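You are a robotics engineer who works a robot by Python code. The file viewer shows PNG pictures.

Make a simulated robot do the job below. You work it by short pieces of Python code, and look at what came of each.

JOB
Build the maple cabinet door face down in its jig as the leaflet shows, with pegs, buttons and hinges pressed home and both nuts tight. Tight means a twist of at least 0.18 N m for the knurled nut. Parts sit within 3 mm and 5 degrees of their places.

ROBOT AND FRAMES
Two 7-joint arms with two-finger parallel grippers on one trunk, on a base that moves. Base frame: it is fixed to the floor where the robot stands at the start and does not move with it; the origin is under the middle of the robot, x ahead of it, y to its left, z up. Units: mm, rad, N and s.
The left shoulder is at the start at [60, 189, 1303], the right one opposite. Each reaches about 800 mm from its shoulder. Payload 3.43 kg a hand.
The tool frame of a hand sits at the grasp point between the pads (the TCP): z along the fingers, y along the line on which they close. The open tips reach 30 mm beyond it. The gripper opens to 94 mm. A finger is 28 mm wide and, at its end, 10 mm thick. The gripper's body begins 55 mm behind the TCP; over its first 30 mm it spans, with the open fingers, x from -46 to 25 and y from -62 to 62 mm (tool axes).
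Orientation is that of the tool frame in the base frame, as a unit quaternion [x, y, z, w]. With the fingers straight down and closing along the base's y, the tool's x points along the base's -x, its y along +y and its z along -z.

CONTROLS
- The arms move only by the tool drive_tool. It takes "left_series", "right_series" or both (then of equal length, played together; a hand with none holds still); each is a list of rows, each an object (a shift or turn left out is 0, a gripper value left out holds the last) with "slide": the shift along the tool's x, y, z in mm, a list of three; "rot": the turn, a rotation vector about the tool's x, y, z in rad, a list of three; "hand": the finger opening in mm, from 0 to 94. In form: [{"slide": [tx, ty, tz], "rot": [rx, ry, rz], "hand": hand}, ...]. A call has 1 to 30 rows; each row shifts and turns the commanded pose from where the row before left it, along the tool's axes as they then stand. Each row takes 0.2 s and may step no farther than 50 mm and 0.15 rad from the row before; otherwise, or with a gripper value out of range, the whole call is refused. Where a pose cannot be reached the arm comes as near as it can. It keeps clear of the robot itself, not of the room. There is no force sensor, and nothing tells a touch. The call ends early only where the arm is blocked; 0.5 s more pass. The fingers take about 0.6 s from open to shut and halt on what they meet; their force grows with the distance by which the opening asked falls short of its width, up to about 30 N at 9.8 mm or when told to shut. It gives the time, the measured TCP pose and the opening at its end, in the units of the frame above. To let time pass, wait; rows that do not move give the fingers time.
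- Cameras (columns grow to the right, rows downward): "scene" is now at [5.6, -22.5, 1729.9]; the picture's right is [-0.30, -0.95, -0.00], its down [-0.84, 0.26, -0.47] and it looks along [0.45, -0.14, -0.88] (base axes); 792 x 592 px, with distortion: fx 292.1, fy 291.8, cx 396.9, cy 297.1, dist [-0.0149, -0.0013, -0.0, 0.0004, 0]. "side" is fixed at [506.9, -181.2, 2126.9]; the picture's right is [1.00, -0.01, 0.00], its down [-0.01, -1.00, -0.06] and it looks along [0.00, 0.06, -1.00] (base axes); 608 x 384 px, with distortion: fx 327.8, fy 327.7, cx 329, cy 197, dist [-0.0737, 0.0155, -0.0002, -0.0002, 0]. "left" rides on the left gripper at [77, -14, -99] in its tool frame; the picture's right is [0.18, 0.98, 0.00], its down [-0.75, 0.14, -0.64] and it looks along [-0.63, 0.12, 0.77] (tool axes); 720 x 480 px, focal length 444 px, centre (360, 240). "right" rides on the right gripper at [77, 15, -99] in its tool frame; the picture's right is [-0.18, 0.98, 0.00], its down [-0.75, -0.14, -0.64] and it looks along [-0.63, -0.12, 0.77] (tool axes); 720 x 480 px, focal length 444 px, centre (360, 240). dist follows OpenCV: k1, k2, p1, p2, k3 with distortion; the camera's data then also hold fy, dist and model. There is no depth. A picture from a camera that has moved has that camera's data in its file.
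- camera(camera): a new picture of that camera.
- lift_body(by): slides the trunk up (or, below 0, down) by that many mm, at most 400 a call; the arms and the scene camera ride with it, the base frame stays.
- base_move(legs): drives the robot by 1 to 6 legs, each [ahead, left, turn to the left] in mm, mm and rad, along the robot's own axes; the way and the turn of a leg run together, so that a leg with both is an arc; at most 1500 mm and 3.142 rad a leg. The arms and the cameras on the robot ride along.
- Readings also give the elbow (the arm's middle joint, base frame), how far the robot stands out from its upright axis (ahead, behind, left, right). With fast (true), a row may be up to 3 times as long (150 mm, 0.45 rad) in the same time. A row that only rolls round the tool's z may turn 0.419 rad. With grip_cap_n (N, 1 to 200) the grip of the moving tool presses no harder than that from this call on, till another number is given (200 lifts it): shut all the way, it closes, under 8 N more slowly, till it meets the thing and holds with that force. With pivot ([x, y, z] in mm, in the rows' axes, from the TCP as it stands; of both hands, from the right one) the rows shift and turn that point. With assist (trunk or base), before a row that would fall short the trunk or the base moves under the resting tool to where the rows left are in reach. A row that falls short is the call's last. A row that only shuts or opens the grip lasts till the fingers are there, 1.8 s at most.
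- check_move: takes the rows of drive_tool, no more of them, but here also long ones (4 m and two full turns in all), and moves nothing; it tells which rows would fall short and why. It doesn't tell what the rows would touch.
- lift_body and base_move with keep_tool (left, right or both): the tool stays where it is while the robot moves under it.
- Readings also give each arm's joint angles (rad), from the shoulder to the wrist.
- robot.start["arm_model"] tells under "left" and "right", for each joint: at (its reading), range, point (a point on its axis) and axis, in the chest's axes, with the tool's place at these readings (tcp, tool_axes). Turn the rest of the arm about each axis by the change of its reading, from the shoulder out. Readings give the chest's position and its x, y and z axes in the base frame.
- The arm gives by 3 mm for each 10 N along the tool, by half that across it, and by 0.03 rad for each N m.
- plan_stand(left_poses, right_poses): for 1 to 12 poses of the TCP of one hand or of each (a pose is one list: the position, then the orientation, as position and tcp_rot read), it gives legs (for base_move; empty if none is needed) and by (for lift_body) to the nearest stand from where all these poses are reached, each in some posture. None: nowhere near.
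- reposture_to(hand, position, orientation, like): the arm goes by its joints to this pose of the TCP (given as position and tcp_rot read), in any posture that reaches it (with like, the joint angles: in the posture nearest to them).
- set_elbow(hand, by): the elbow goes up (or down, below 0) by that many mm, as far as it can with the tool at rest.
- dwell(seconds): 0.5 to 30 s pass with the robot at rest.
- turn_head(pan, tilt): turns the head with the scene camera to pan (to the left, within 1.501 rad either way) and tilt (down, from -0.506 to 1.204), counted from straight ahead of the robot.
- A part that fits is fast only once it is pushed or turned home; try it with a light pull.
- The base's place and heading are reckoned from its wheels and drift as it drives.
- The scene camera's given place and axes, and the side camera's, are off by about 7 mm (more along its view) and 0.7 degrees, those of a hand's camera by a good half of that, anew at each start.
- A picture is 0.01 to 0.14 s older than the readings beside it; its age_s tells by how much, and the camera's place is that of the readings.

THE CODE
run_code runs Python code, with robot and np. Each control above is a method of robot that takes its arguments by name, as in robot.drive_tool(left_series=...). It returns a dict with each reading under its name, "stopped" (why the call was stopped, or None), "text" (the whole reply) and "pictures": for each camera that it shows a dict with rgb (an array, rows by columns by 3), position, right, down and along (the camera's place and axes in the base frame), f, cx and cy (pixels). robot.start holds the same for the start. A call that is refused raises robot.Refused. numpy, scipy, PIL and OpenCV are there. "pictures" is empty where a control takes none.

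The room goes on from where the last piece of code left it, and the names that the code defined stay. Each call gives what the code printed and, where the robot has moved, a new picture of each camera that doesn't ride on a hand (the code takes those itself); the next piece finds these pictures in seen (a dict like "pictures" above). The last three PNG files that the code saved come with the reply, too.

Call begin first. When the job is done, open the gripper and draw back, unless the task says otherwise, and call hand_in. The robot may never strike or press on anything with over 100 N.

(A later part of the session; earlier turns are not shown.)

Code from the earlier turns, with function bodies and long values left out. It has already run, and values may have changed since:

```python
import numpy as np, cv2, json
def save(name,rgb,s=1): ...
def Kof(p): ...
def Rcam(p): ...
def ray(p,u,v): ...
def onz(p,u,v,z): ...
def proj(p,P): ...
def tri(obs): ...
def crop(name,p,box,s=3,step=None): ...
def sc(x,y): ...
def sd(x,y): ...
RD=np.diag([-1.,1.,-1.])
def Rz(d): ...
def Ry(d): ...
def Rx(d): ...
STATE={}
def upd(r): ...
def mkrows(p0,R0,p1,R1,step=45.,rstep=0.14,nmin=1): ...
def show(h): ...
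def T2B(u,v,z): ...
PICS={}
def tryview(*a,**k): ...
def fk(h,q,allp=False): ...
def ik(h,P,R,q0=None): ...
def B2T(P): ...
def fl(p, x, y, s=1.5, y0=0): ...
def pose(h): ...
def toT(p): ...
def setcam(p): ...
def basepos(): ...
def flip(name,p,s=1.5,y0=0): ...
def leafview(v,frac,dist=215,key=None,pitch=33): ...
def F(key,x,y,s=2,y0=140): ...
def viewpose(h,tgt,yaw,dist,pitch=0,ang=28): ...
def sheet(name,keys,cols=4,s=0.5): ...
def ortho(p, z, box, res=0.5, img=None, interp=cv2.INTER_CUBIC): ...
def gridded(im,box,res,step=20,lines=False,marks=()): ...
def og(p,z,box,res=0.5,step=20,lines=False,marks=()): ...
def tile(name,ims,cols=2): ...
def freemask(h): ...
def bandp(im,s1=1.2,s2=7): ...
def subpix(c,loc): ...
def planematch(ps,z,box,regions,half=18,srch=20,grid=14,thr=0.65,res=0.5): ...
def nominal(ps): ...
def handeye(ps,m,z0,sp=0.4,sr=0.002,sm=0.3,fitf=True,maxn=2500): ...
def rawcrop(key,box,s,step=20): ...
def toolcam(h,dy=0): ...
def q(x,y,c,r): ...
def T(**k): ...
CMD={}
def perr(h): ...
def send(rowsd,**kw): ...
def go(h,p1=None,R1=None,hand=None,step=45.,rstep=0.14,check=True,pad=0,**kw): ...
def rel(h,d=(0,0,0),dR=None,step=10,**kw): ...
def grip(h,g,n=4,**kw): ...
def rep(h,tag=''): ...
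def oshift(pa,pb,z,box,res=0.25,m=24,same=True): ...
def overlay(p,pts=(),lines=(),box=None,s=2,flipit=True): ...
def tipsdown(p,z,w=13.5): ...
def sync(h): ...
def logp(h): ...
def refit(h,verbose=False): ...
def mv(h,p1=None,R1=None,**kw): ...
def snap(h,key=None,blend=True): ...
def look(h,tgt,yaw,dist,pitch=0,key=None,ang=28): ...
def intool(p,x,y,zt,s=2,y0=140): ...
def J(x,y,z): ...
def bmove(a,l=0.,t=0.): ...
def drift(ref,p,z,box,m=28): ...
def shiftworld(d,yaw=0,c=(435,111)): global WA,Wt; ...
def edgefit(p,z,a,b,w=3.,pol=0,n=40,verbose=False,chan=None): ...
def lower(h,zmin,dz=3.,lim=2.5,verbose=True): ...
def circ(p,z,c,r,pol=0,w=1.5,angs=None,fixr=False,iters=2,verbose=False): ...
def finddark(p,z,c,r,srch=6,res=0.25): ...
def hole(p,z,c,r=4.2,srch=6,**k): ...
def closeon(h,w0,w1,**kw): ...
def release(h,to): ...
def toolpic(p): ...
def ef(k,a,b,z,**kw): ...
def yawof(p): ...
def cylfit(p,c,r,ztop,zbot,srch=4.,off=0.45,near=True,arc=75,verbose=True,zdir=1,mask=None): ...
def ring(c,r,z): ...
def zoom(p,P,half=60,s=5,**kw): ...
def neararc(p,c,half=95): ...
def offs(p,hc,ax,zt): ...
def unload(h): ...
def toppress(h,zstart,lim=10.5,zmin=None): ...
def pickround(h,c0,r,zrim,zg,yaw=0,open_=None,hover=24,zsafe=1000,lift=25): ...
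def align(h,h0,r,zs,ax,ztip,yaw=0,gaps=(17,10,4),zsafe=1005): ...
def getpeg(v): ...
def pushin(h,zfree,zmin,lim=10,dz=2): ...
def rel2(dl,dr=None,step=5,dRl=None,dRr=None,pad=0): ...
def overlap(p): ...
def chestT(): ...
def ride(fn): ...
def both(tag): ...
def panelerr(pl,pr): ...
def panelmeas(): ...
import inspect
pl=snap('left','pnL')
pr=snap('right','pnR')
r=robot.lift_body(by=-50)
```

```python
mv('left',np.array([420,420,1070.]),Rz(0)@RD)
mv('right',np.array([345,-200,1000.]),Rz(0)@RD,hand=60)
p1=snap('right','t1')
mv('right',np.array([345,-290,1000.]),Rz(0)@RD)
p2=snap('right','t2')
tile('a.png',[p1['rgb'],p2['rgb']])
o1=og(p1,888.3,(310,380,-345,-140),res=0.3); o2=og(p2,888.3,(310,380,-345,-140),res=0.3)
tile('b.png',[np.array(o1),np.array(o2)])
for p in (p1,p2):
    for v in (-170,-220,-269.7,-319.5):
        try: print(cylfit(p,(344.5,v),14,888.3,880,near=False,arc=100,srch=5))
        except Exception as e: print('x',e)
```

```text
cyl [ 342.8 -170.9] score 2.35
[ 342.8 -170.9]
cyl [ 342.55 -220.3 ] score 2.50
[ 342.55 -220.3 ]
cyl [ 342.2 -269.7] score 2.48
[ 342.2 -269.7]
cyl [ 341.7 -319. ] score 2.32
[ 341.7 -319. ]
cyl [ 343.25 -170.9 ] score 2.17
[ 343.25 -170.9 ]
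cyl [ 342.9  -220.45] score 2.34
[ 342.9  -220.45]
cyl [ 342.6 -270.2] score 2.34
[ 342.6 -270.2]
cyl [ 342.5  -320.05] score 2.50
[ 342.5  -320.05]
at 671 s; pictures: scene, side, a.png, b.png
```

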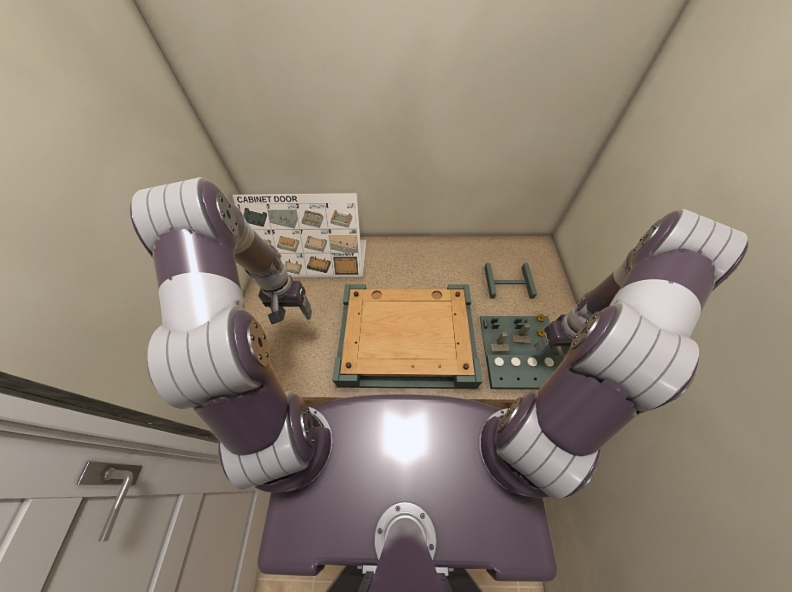

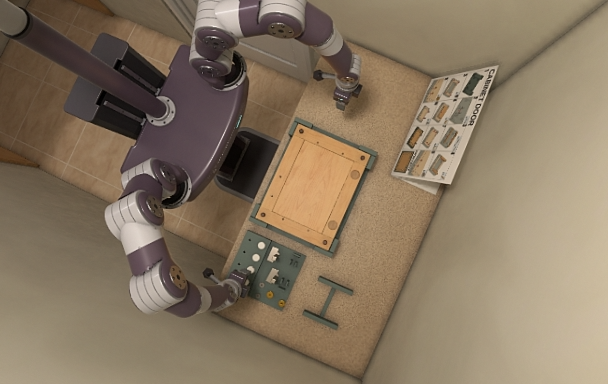

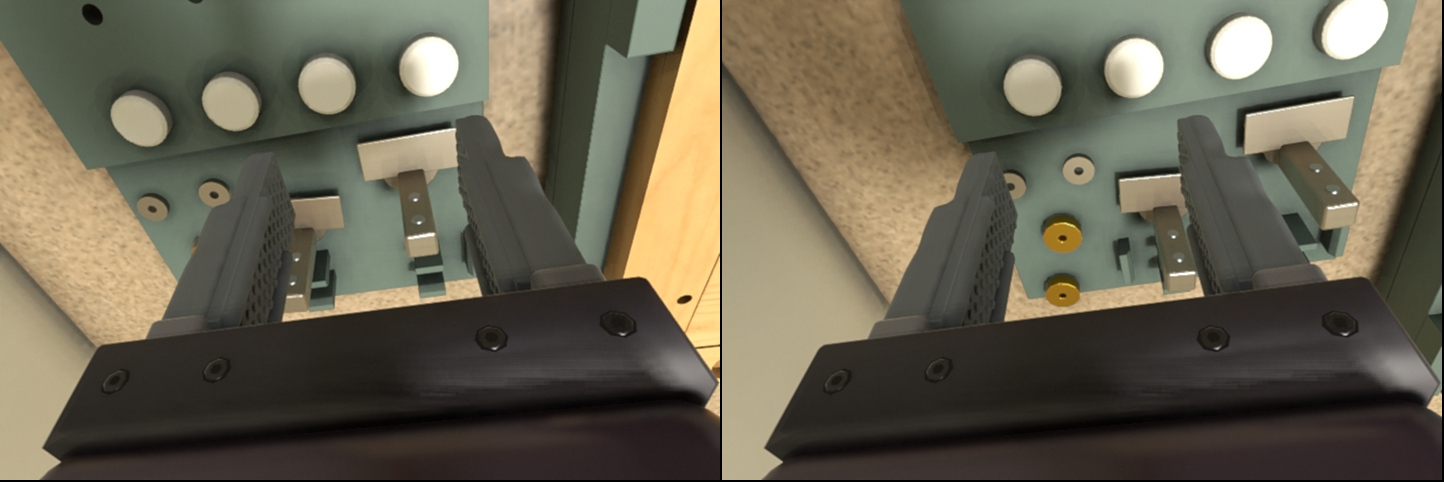

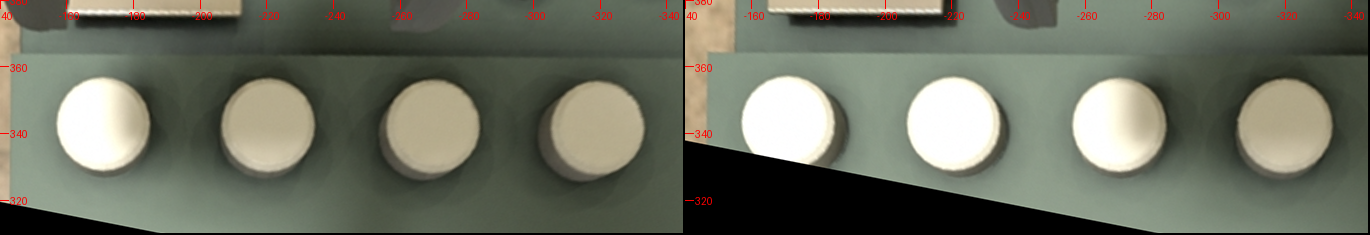

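```python
BT=[(342.9,-170.9),(342.7,-220.4),(342.4,-270.),(342.1,-319.5)]
z1,zr,p=pickround('right',BT[0],14,888.3,911.6,yaw=0,open_=39)
print(zr)
pt=PICS['pk3']
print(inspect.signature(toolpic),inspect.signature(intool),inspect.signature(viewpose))
tile('a.png',[np.array(z1),PICS['pk2']['rgb'],pt['rgb']],cols=3)
```

```text
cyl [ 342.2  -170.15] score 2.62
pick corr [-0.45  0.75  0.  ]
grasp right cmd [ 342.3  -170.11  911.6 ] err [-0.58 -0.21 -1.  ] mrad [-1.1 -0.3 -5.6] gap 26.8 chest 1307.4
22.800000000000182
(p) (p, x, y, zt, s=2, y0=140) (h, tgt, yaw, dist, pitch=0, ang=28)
at 681 s; pictures: scene, side
```

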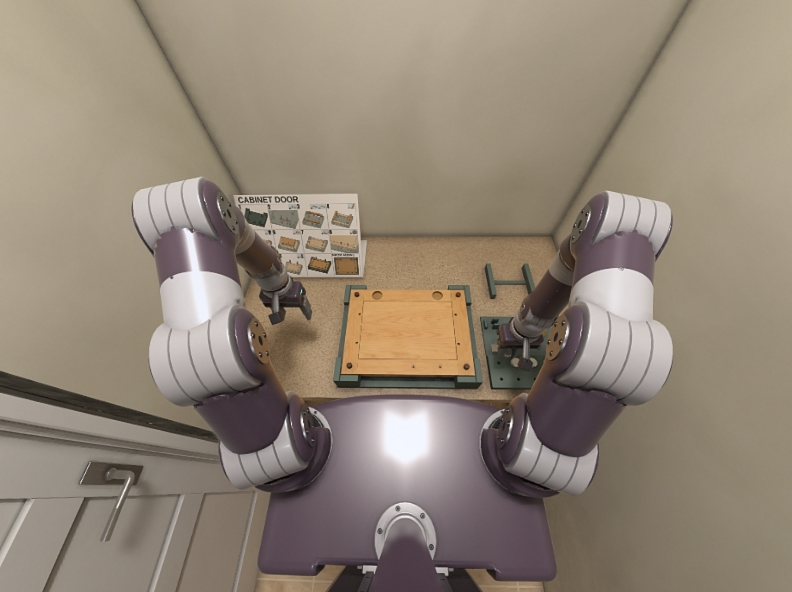

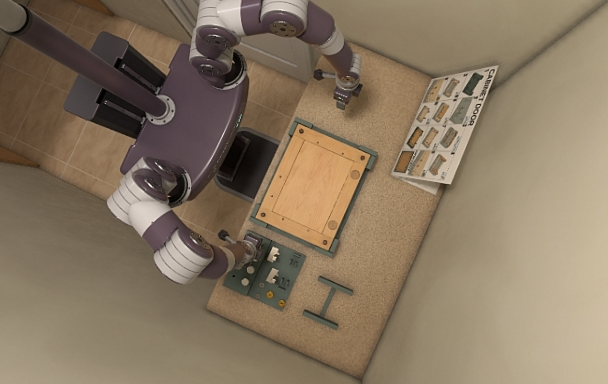

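```python
from PIL import Image
print(type(z1))
mv('right',np.array([400,60,1040.]),Rz(0)@RD)
pp,RR=viewpose('left',np.array([400,60,1000.]),-90,200,pitch=35)
print(pp,RR[:,2], RR[:,0])
tile('a.png',[PICS['pk2']['rgb'],snap('right','b1')['rgb']])
z1.save('b.png')
```

```text
<class 'numpy.ndarray'>
[ 383.06  115.64 1053.87] [ 0.   -0.57 -0.82] [-0.    0.82 -0.57]
Traceback (most recent call last):
  File "code109", line 7, in <module>
    z1.save('b.png')
    ^^^^^^^
AttributeError: 'numpy.ndarray' object has no attribute 'save'. Did you mean: 'ravel'?
at 683 s; pictures: scene, side, a.png
```

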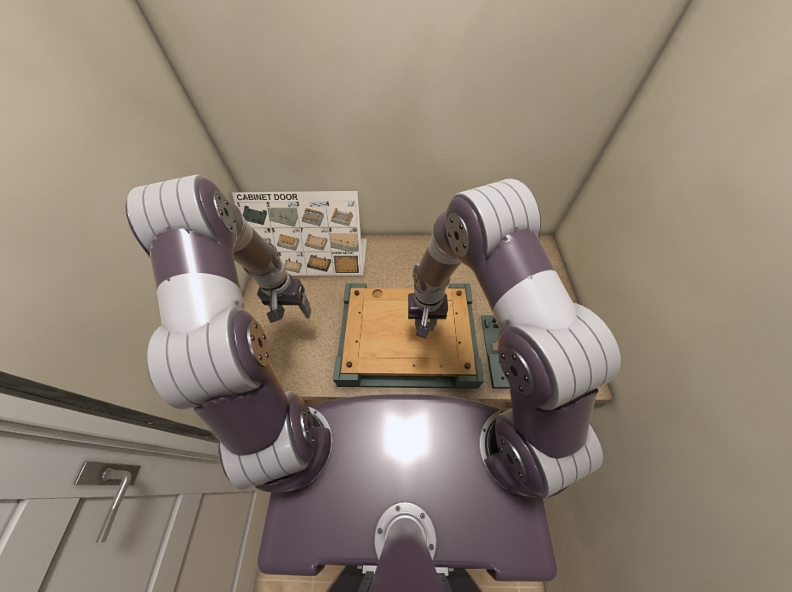

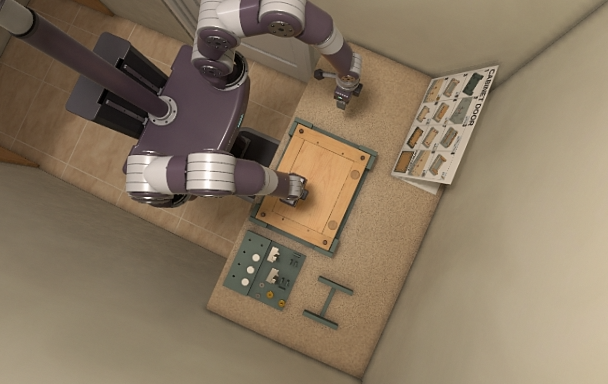

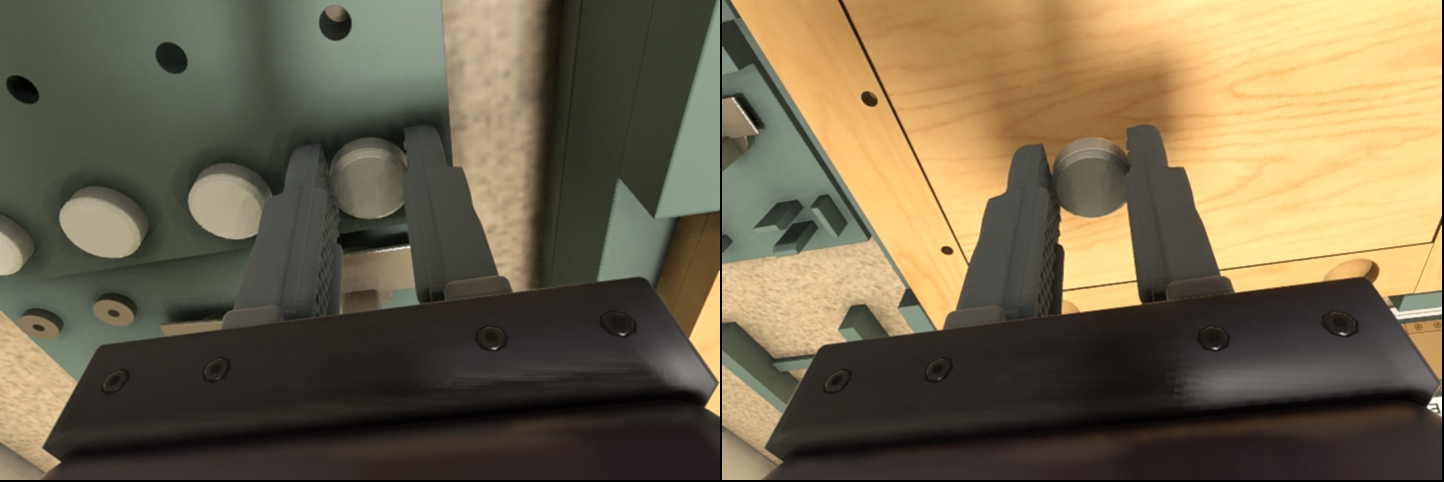

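```python
mv('right',np.array([400,40,1060.]),Rz(90)@RD)
tg=np.array([400,40,1020.])
pp,RR=viewpose('left',tg,-90,250,pitch=50)
print(pp,RR[:,2], RR[:,0])
mv('left',np.array([400,330,1100.]),Rz(-90)@RD,hand=80)
mv('left',pp+[0,60,30],RR)
mv('left',pp,RR)
p=snap('left','bs'); show('left'); print(p['position'])
tile('a.png',[p['rgb'],zoom(p,tg,60,4)])
```

```text
[ 371.54  155.49 1067.33] [ 0.   -0.77 -0.64] [-0.    0.64 -0.77]
left p [ 372.35  154.83 1067.1 ] z [-0.001, -0.765, -0.644] y [1.0, 0.001, -0.002] gap 80.2 q [0.024, 0.328, 0.974, 1.676, 1.415, 0.883, -2.929] elb [392.9, 161.2, 1463.2] chest z 1303.6
[ 356.5   270.94 1068.78]
at 692 s; pictures: scene, side, a.png
```

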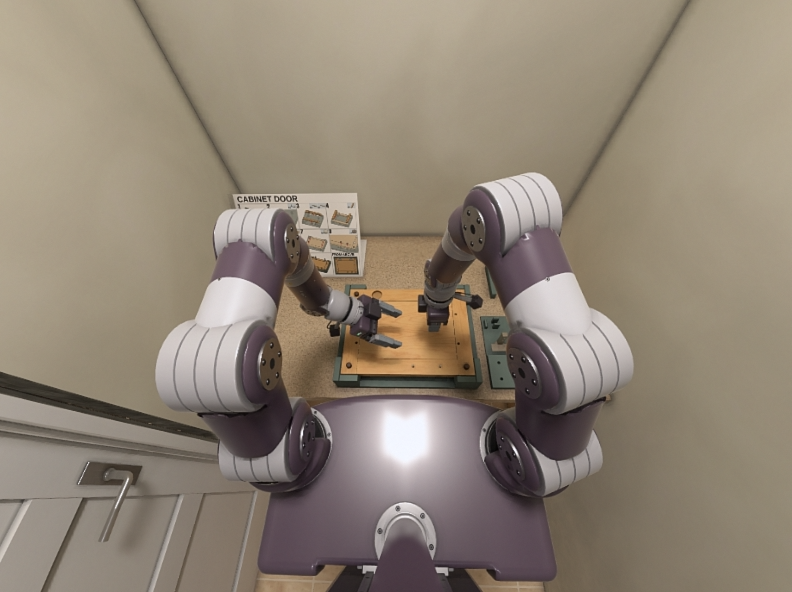

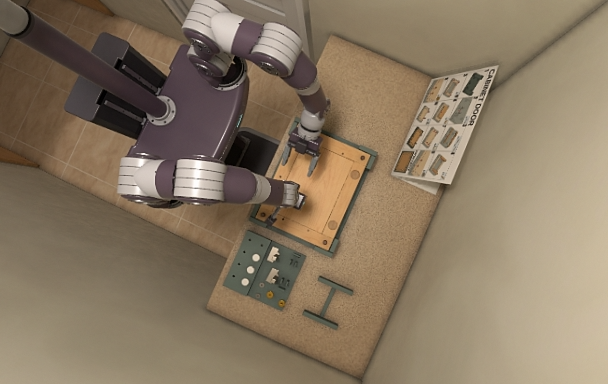

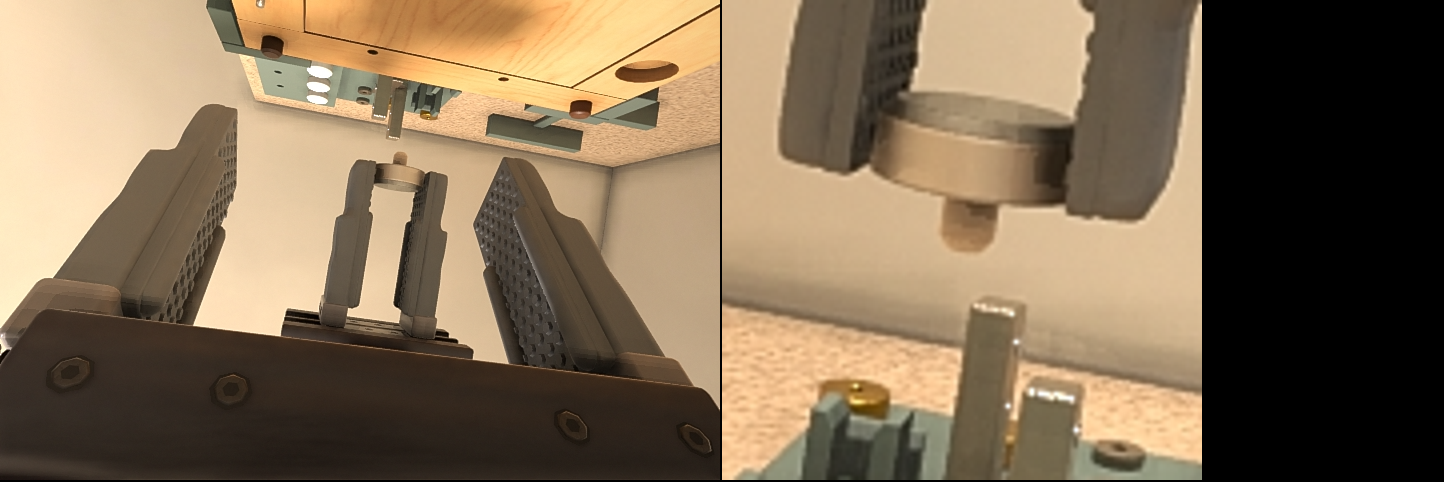

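```python
pr=snap('right','b2')
tp,tR=pr['tp'],pr['tR']
def sideortho(p,c,ax,half=30,res=0.1,zr=(-20,25)):
    "ortho picture on the vertical plane through c with horizontal axis ax"
    import cv2
    s=np.arange(-half,half,res); z=np.arange(zr[1],zr[0],-res)
    S,Z=np.meshgrid(s,z)
    P=np.array(c)[None,None]+S[...,None]*np.array(ax)[None,None]+Z[...,None]*np.array([0,0,1.])
    uv=proj(p,P.reshape(-1,3)).reshape(*S.shape,2).astype(np.float32)
    im=cv2.remap(p['rgb'],uv[...,0],uv[...,1],cv2.INTER_CUBIC).copy()
    for zz in range(int(np.ceil(zr[0]/5)*5),int(zr[1]),5):
        y=int((zr[1]-zz)/res); cv2.line(im,(0,y),(25,y),(255,0,0),1); cv2.putText(im,str(zz),(27,y+4),0,0.4,(255,0,0),1)
    for ss in range(-int(half//5*5),int(half),5):
        x=int((ss+half)/res); cv2.line(im,(x,0),(x,15),(255,0,0),1); cv2.putText(im,str(ss),(x-8,27),0,0.4,(255,0,0),1)
    return im
p=PICS['bs']
im=sideortho(p,tp,(1,0,0),zr=(-50,-10))
im2=sideortho(p,tp+[0,14,0],(1,0,0),zr=(-50,-10))
tile('a.png',[im,im2])
print(tp)
tq=toolpic(pr)
for zt in (22.8,24,25):
    print(zt,cylfit(tq,(0,0),14,zt,zt+8,near=True,arc=60,srch=3,zdir=-1))
```

```text
[ 399.01   39.6  1059.44]
cyl [ 0.65 -0.6 ] score 1.53
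22.8 [ 0.65 -0.6 ]
cyl [-0.35 -0.3 ] score 1.69
24 [-0.35 -0.3 ]
cyl [-1.   -0.15] score 1.82
25 [-1.   -0.15]
at 692 s; pictures: a.png
```

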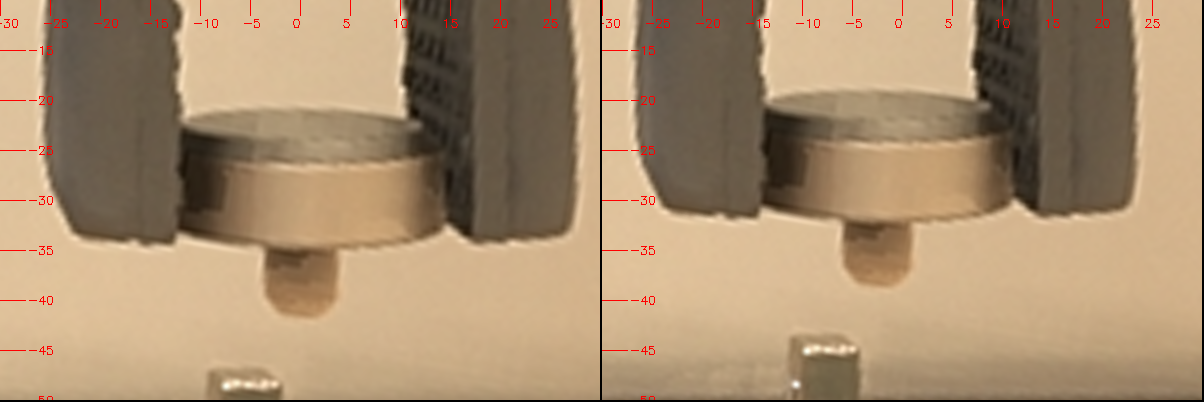

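```python
mv('left',np.array([372,260,1100.]),pose('left')[1])
mv('left',np.array([420,420,1090.]),Rz(0)@RD)
import cv2
from scipy.optimize import minimize
ZS=930.4
def handmask(p):
    "1 where the picture shows the world and not the hand"
    m=np.ones((480,720),np.uint8)
    poly=np.array(MASKPOLY,np.int32)
    if p['cam']=='left': poly=np.c_[720-poly[:,0],poly[:,1]].astype(np.int32)
    cv2.fillPoly(m,[poly],0); m[:3]=0;m[:,:3]=0;m[:,-3:]=0
    return m
MASKPOLY=[(0,480),(0,400),(90,335),(210,310),(255,190),(280,138),(445,115),(475,160),(522,272),(665,270),(720,350),(720,480)]
def orth(p,c,half=75,res=0.3,z=ZS,excl=()):
    s=np.arange(-half,half+1e-6,res); U,V=np.meshgrid(c[0]+s,c[1]+s,indexing='ij')
    uv=proj(p,np.c_[U.ravel(),V.ravel(),np.full(U.size,z)]).reshape(*U.shape,2).astype(np.float32)
    g=np.log(p['rgb'].astype(np.float32)[...,1]+15)
    im=cv2.remap(g,uv[...,0],uv[...,1],cv2.INTER_LINEAR)
    m=cv2.remap(handmask(p),uv[...,0],uv[...,1],cv2.INTER_NEAREST).astype(np.float32)
    m*=(U>292)&(U<577)&(V>-74)&(V<298)
    for (a,b,r) in excl: m*=np.hypot(U-a,V-b)>r
    sg=2.0/res
    lo=cv2.GaussianBlur(im*m,(0,0),sg)/(cv2.GaussianBlur(m,(0,0),sg)+1e-3)
    hp=cv2.GaussianBlur((im-lo)*m,(0,0),1.0)
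    m=cv2.erode(m,np.ones((9,9),np.uint8))
    return np.clip(hp,-0.25,0.25)*m,m
EXCL=[(311,279,22),(556,280,22),(311,-56,22),(556,-56,22),(312,93,16),(312,16,16),(557,211,21),(557,11,21),(383,265.5,7),(483,265.5,7),(384,-42,7),(484,-42,7)]
def track(p0,p1,c,half=75,res=0.3,dbg=False):
    "where the point c of picture p0 (on the door's top) lies in picture p1"
    a,ma=orth(p0,c,half,res,excl=EXCL); b,mb=orth(p1,c,half,res,excl=EXCL); n=a.shape[0]; c0=(n-1)/2
    def ncc(x):
        s=1+x[2]/100; t=x[3]/100; A=np.array([[s,-t],[t,s]]); M=np.c_[A,np.array([c0+x[1]/res,c0+x[0]/res])-A@[c0,c0]]
        w=cv2.warpAffine(b,M,(n,n),flags=cv2.INTER_LINEAR|cv2.WARP_INVERSE_MAP); m=ma*(cv2.warpAffine(mb,M,(n,n),flags=cv2.INTER_LINEAR|cv2.WARP_INVERSE_MAP)>0.99)
        return -(a*w*m).sum()/np.sqrt((a*a*m).sum()*(w*w*m).sum()+1e-9)
    best=min(((ncc([i,j,0,0]),i,j) for i in np.arange(-3,3.1,1) for j in np.arange(-3,3.1,1)))
    x0=np.array([best[1],best[2],0,0.]); r=minimize(ncc,x0,method='Nelder-Mead',options=dict(xatol=0.02,fatol=1e-4,initial_simplex=np.vstack([x0,x0+0.4*np.eye(4)]),maxfev=200))
    x=r.x; q=np.array(c[:2])+x[:2]
    # the scale tells the error of the height reading: put the point back on its ray at the true depth
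    cam=np.array(p1['position']); P=cam+(np.r_[q,ZS]-cam)/(1+0.6*x[2]/100)
    print('  track shift',x[:2].round(2),'scale%%',round(x[2],2),'ncc',round(-r.fun,2))
    if dbg: return P[:2],-r.fun,a,b
    return P[:2],-r.fun
h='right'; H0=(383,-42.)
mv(h,np.array([*H0,1030.]),Rz(-90)@RD); mv(h,np.array([*H0,ZS+41.7+32]),Rz(-90)@RD,step=10,pad=1)
p0=snap(h,'r0'); hc,rr,e=hole(p0,ZS,H0,r=4.0,srch=5,verbose=True); print(hc,rr,e)
tile('a.png',[p0['rgb']*handmask(p0)[...,None]//2+p0['rgb']//2,zoom(p0,[*hc,ZS],55,4,lines=[ring(hc,4,ZS)])])
show(h)
```

```text
circle [383.41 -43.61] r 3.92 med 0.04
[383.41 -43.61] 3.9164233012928347 0.03929320330780128
right p [ 381.7   -41.64 1004.1 ] z [-0.001, -0.002, -1.0] y [1.0, -0.006, -0.001] gap 26.8 q [-0.101, 0.466, 0.724, 1.806, -0.009, 0.143, 1.681] elb [257.4, -177.8, 1473.2] chest z 1303.1
at 703 s; pictures: scene, side, a.png
```

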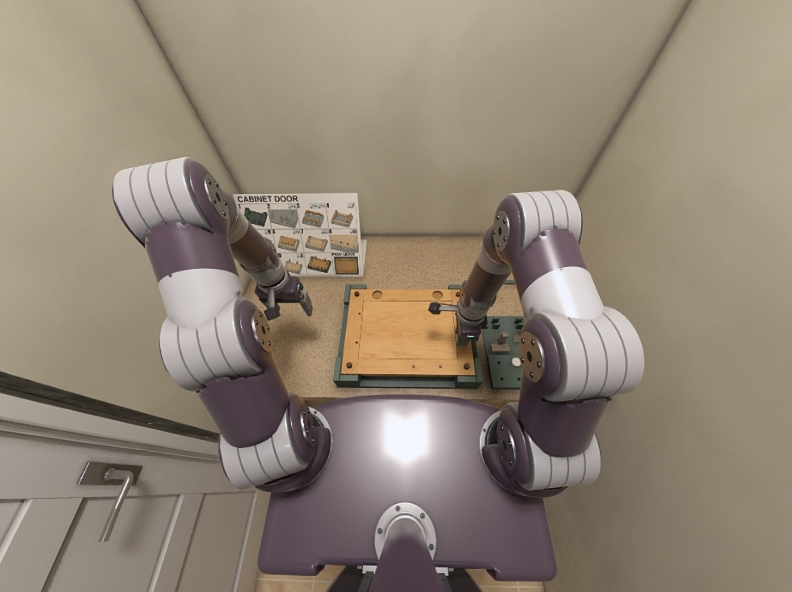

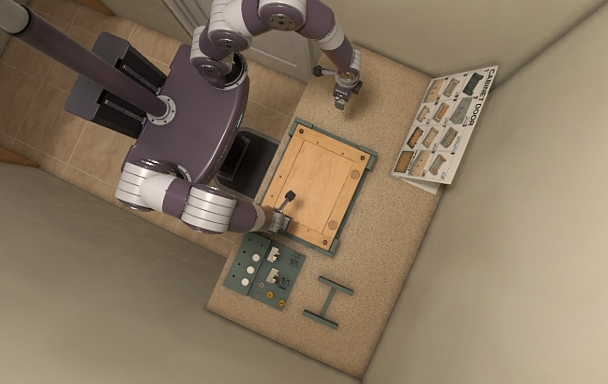

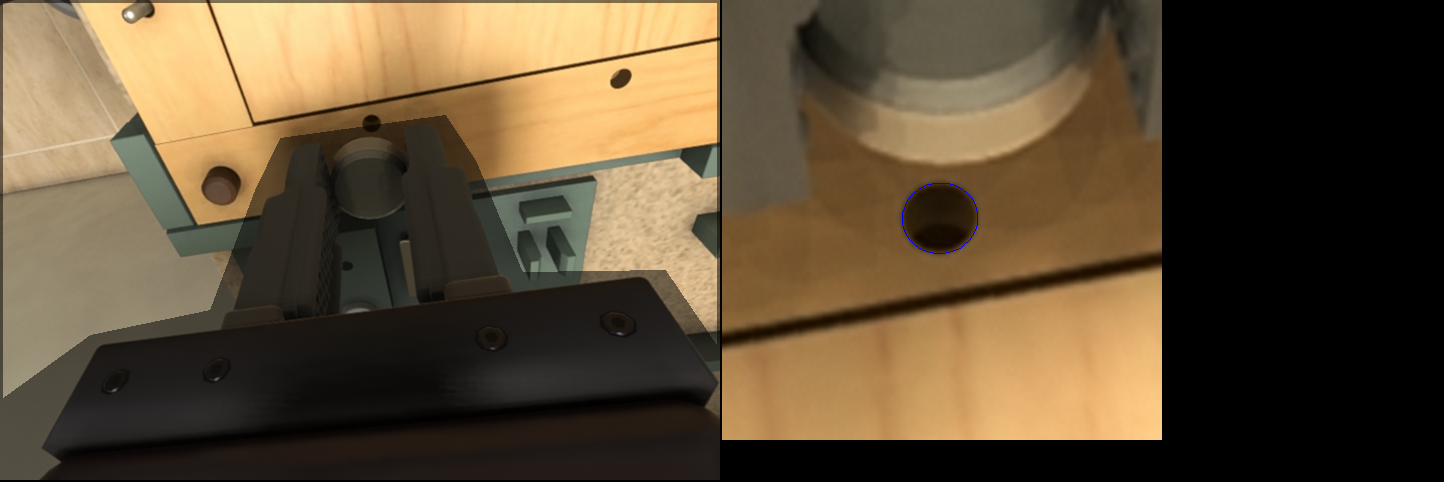

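```python
def down_track(h,p0,hc,ax,ztip,gap0,gaps,half=75):
    p=p0; c=hc; g0=gap0
    for k,g in enumerate(gaps):
        d=offs(p,c,ax,ztip); print(' off',d[:2].round(2)); assert np.linalg.norm(d)<5
        rel(h,d*(1 if k==0 else .8)+[0,0,g-g0],step=6); g0=g; p=snap(h,'tr')
        c,q=track(p0,p,hc,half); assert q>0.4
    d=offs(p,c,ax,ztip); print(' final off',d[:2].round(2),'z',p['tp'][2].round(1)); return d,p,c
AX=(-0.3,-0.2)
d,p,c=down_track(h,p0,hc,AX,41.7,32,(18,9,3))
_,_,a,b=track(p0,p,hc,dbg=True)
tile('a.png',[np.repeat(((x+0.25)*500).astype(np.uint8)[...,None],3,2) for x in (a,b)]+[p['rgb']],cols=3)
rep(h)
```

```text
off [ 1.39 -1.44]
  track shift [-0.05 -0.8 ] scale%% 0.11 ncc 0.99
 off [-0.42 -0.2 ]
  track shift [-0.37  0.06] scale%% -0.17 ncc 0.97
 off [-0.39  0.26]
  track shift [-0.33 -0.38] scale%% -0.13 ncc 0.98
 final off [-0.09  0.  ] z 975.0
  track shift [-0.33 -0.38] scale%% -0.13 ncc 0.98
 right cmd [383.57 -43.35 975.09] err [-0.33 -0.67 -0.19] mrad [-1.5  0.9 -5.7] gap 26.8 chest 1303.1
at 705 s; pictures: scene, side
```

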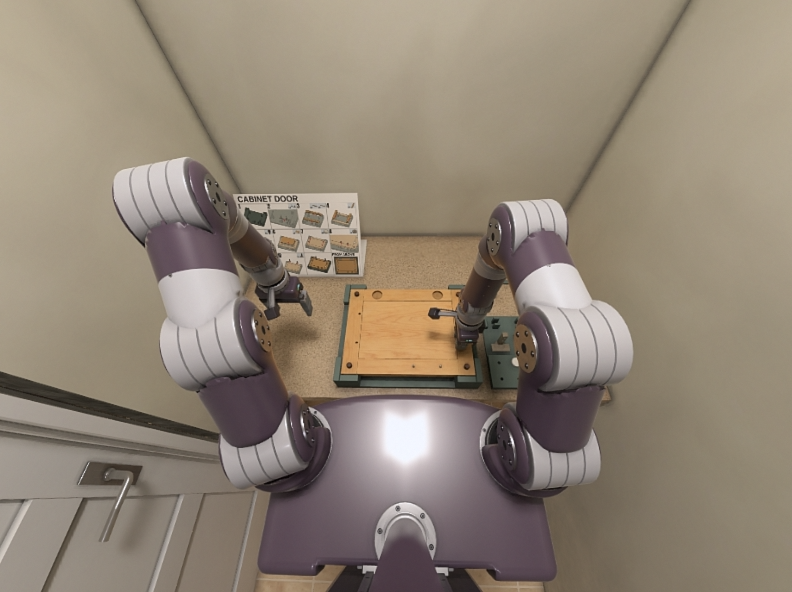

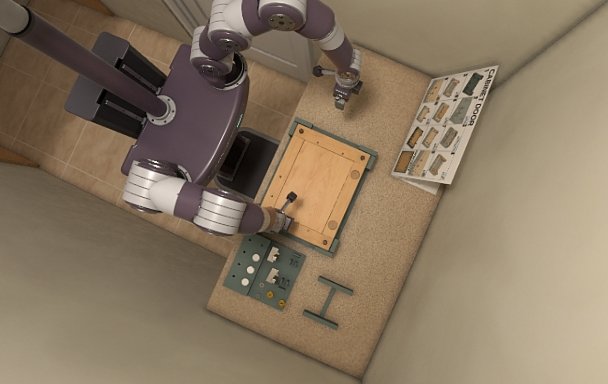

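```python
z=pushin(h,970,950,lim=7)
p=snap(h,'in'); rep(h)
tile('a.png',[PICS['tr']['rgb'],p['rgb']])
```

```text
push (z, lag): [(972.8, -0.3), (971.1, 0.0), (968.4, -0.7), (966.5, -0.6), (964.3, -0.8), (964.9, 1.8), (964.9, 3.8), (964.9, 5.8), (964.9, 7.8)]
 right cmd [383.57 -43.35 957.09] err [0.42 0.33 7.81] mrad [-4.2  0.3 -4.6] gap 26.8 chest 1305.3
at 709 s; pictures: scene, side, a.png
```

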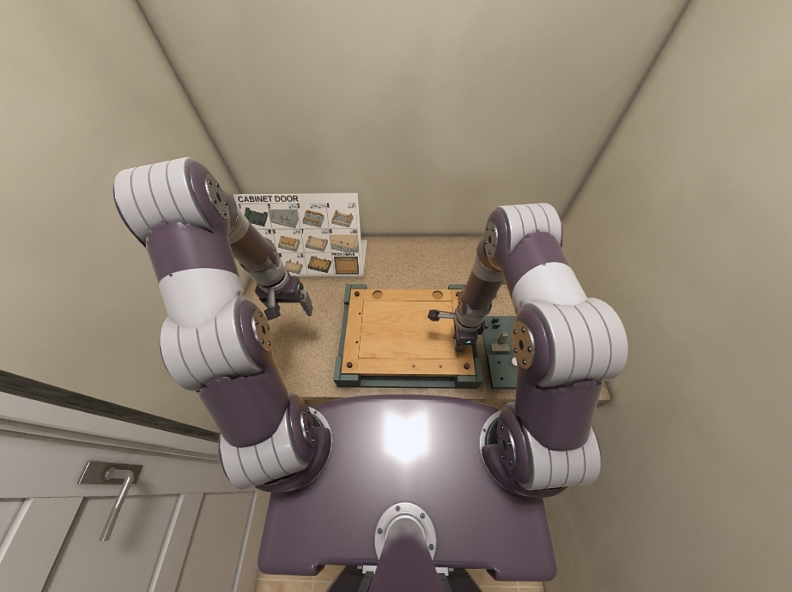

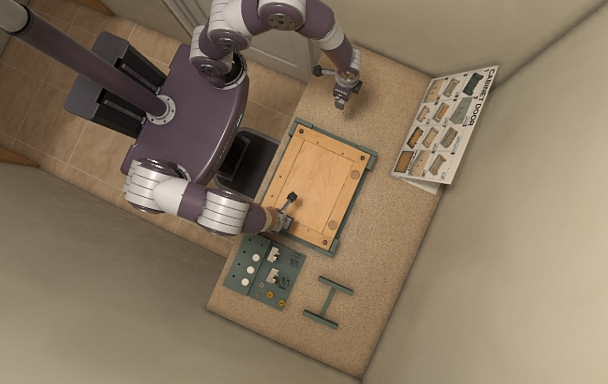

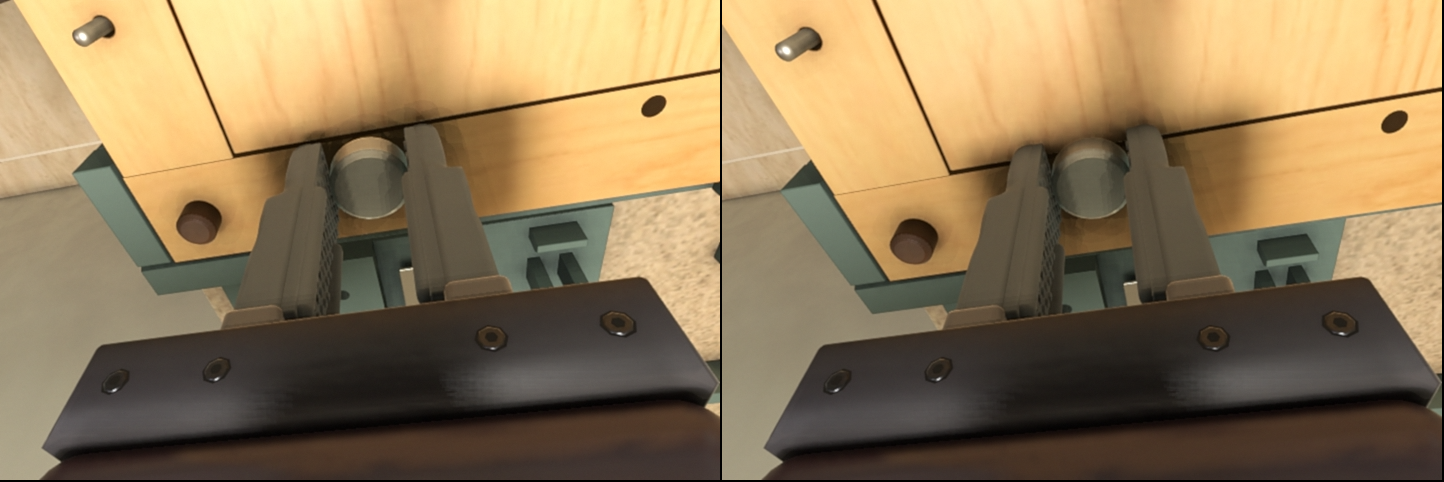

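```python
unload(h); release(h,38); rel(h,(0,0,22),step=8)
pa=snap(h,'b1a')
zt=toppress(h,978,lim=11.5)
grip(h,45); pb=snap(h,'b1b')
tile('a.png',[pa['rgb'],pb['rgb']]); rep(h)
```

```text
press (z, lag): [(975.7, 0.7), (973.7, 1.7), (973.6, 4.6), (973.6, 7.6), (973.6, 10.6)]
 right cmd [ 383.57  -43.35 1003.3 ] err [ 0.11  0.52 -0.2 ] mrad [-4.2  0.3 -2.9] gap 45.1 chest 1303.9
at 720 s; pictures: scene, side, a.png
```

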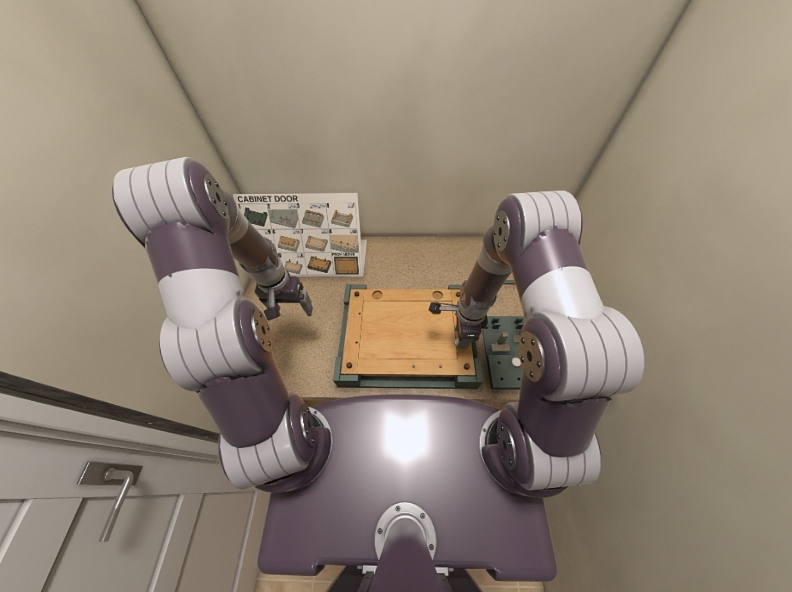

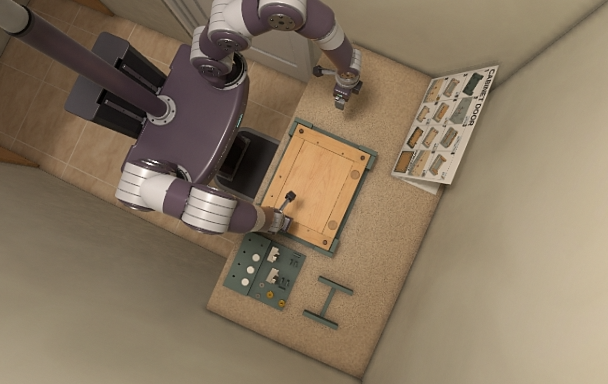

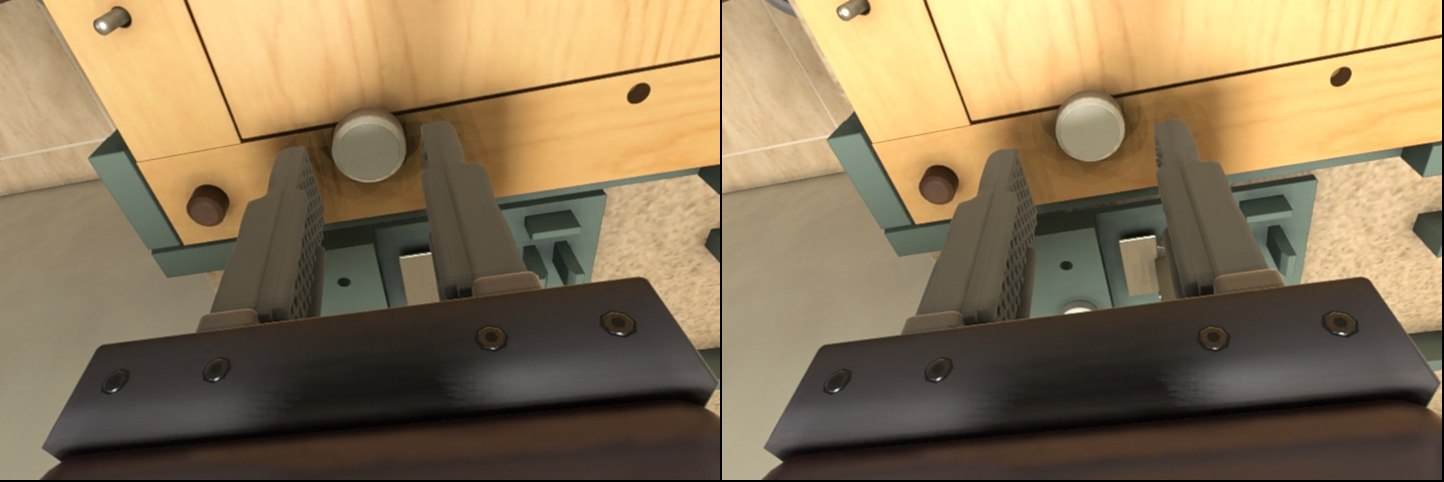

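```python
mv(h,np.array([425,-48,1000.]),Rz(-90)@RD)
zr=toppress(h,969,lim=8.5)
mv(h,np.array([380,-230,1060.]),Rz(0)@RD,hand=39)
tg=np.array([383.4,-43.6,933.])
pp,RR=viewpose('left',tg,-90,230,pitch=35); print(pp)
cam=pp+RR@np.array([77,-14,-99]); print(cam, [ (pp+RR@np.array([x,y,32]))[2].round(1) for x in (-13,15) for y in (-50,50)])
```

```text
press (z, lag): [(965.0, -1.0), (963.5, 0.5), (963.5, 3.5), (963.5, 6.5), (963.5, 9.5)]
[ 361.81   38.36 1000.49]
[ 347.81  158.22 1037.42] [np.float64(981.7), np.float64(981.7), np.float64(965.7), np.float64(965.7)]
at 731 s; pictures: scene, side
```

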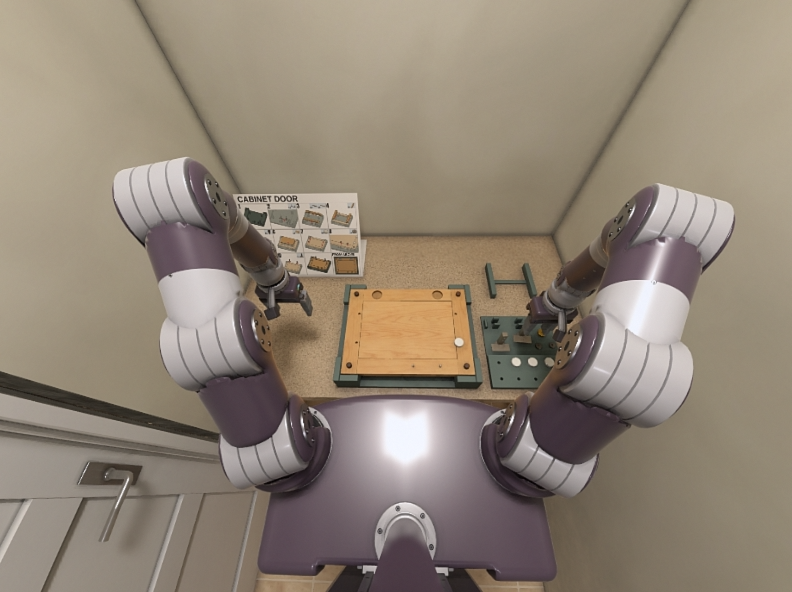

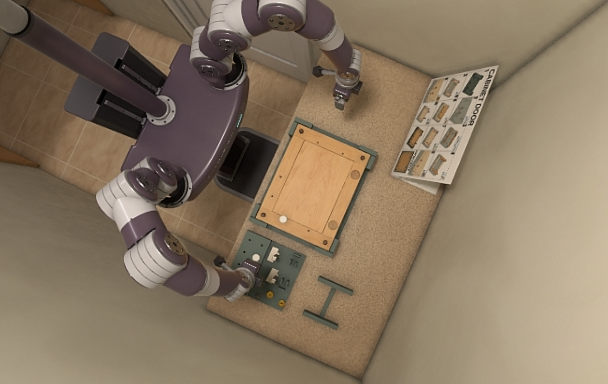

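```python
def pulltest(h,c,zg,r,yaw,open_,n=3,dz=1.3,zrim=None):
    R=Rz(yaw)@RD; mv(h,[*c,max(1005,zg+40)],R,hand=open_); mv(h,[*c,zg+20],R,step=15,pad=1)
    p=snap(h)
    if zrim is not None:
        c=cylfit(p,c,r,zrim,zrim-8,near=False,arc=100,srch=4)
    d=np.r_[c,0]-p['tp']; d[2]=0; assert np.linalg.norm(d)<4
    rel(h,d+[0,0,-8],step=8); rel(h,(0,0,zg-CMD[h][0][2]),step=6); g=closeon(h,open_-4,2*r)
    p0=snap(h,'pl0'); out=[(float(round(pose(h)[0][2],1)),float(round(perr(h)[0][2],1)))]
    for i in range(n):
        rel(h,(0,0,dz),step=3); out.append((float(round(pose(h)[0][2],1)),float(round(perr(h)[0][2],1))))
    p1=snap(h,'pl1'); print('grip',g,'pull (z, lag)',out); return p0,p1
p0,p1=pulltest(h,(383.4,-43.6),965.5,14,-90,39,zrim=940.6)
def dzvis(p0,p1,c):
    "how far the hand rose between two pictures, from the picture alone"
    q=dict(p1); 
    for k in ('position','right','down','along','tp','tR'): q[k]=p0[k]
    a,ma=orth(p0,c,75,0.3,excl=EXCL)
    def f(x):
        q['position']=np.array(p0['position'])+x
        b,mb=orth(q,c,75,0.3,excl=EXCL); m=ma*mb
        return -(a*b*m).sum()/np.sqrt((a*a*m).sum()*(b*b*m).sum()+1e-9)
    best=min((f(np.array([0,0,z])),z) for z in np.arange(-6,6.1,1)); x0=np.array([0,0,best[1]])
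    r=minimize(f,x0,method='Nelder-Mead',options=dict(xatol=0.03,fatol=1e-4,initial_simplex=np.vstack([x0,x0+0.4*np.eye(3)]),maxfev=80))
    return r.x.round(2),round(-r.fun,2)
print(dzvis(p0,p1,(383.4,-43.6)))
tile('a.png',[p0['rgb'],p1['rgb']])
```

```text
cyl [385.2  -42.45] score 2.31
grip 26.6 pull (z, lag) [(966.5, 1.0), (966.2, -0.6), (969.7, 1.6), (970.4, 1.0)]
(array([ 0.39, -0.  ,  3.79]), np.float64(0.99))
at 740 s; pictures: scene, side, a.png
```

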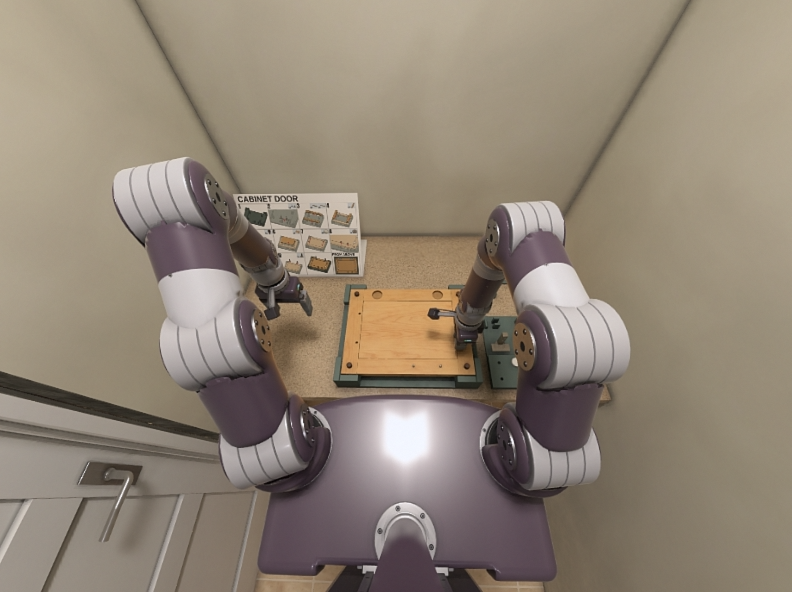

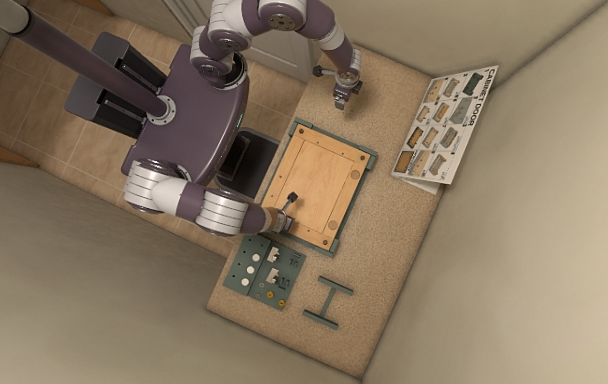

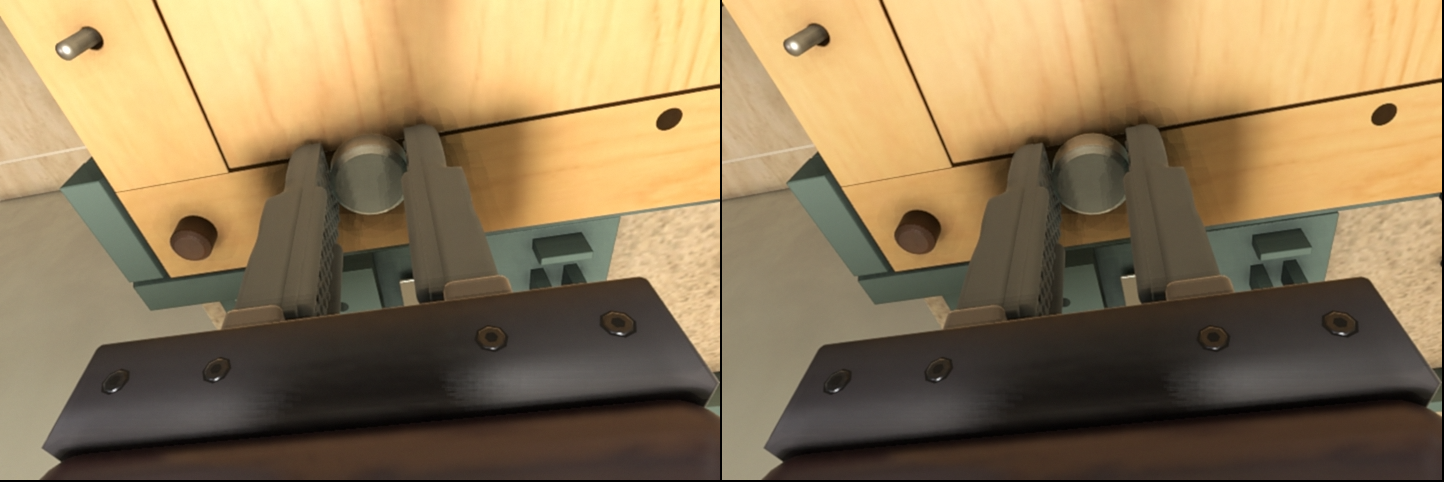

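```python
pref=PICS['pl0']; C=(383.4,-43.6)
def heldtop(p,r=14,zt=24.5):
    return cylfit(toolpic(p),(0,0),r,zt,zt+8,near=False,arc=60,srch=4,zdir=-1,verbose=False)
log=[]
for i in range(16):
    rel(h,(0,0,-1),step=3); p=snap(h); x,q=dzvis(pref,p,C)
    log.append(p)
    print('cmd %.1f meas %.1f vis'%(CMD[h][0][2]-965.5,pose(h)[0][2]-965.5),x,q,'held',heldtop(p).round(2),'chest',round(STATE['chest_position'][2],1) if 'chest_position' in STATE else '')
    if x[2]-(CMD[h][0][2]-965.5)>10: break
tile('a.png',[log[0]['rgb'],log[-1]['rgb']])
```

```text
cmd 2.9 meas 5.6 vis [0.08 0.17 3.  ] 0.99 held [0.95 0.4 ] chest 
cmd 1.9 meas 1.4 vis [-0.04  0.12  1.18] 0.99 held [0.95 0.4 ] chest 
cmd 0.9 meas 1.4 vis [0.15 0.07 0.97] 1.0 held [0.95 0.4 ] chest 
cmd -0.1 meas -0.1 vis [ 0.17 -0.05 -0.85] 0.99 held [0.95 0.4 ] chest 
cmd -1.1 meas -0.2 vis [ 0.17 -0.06 -0.87] 0.99 held [0.95 0.4 ] chest 
cmd -2.1 meas -0.2 vis [ 0.29 -0.15 -0.8 ] 0.99 held [0.95 0.4 ] chest 
cmd -3.1 meas -0.3 vis [ 0.26 -0.19 -0.83] 0.99 held [0.95 0.4 ] chest 
cmd -4.1 meas -0.3 vis [ 0.52  0.07 -0.36] 0.99 held [0.95 0.4 ] chest 
cmd -5.1 meas -0.4 vis [ 0.53  0.03 -0.42] 1.0 held [0.95 0.4 ] chest 
cmd -6.1 meas -0.4 vis [ 0.29 -0.29 -1.02] 0.99 held [0.95 0.4 ] chest 
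cmd -7.1 meas 0.3 vis [ 0.56 -0.04 -0.68] 1.0 held [0.8 0.3] chest 
cmd -8.1 meas 0.3 vis [ 0.53 -0.05 -0.98] 1.0 held [0.65 0.3 ] chest 
cmd -9.1 meas 0.3 vis [ 0.52 -0.1  -1.07] 1.0 held [0.65 0.3 ] chest 
cmd -10.1 meas -0.1 vis [ 0.46 -0.31 -1.68] 0.99 held [0.55 0.2 ] chest 
cmd -11.1 meas -0.5 vis [ 0.69 -0.06 -1.72] 0.99 held [0.1  0.15] chest 
cmd -12.1 meas -0.6 vis [ 0.48 -0.27 -2.74] 0.99 held [-0.3  0.1] chest
at 747 s; pictures: scene, side, a.png
```

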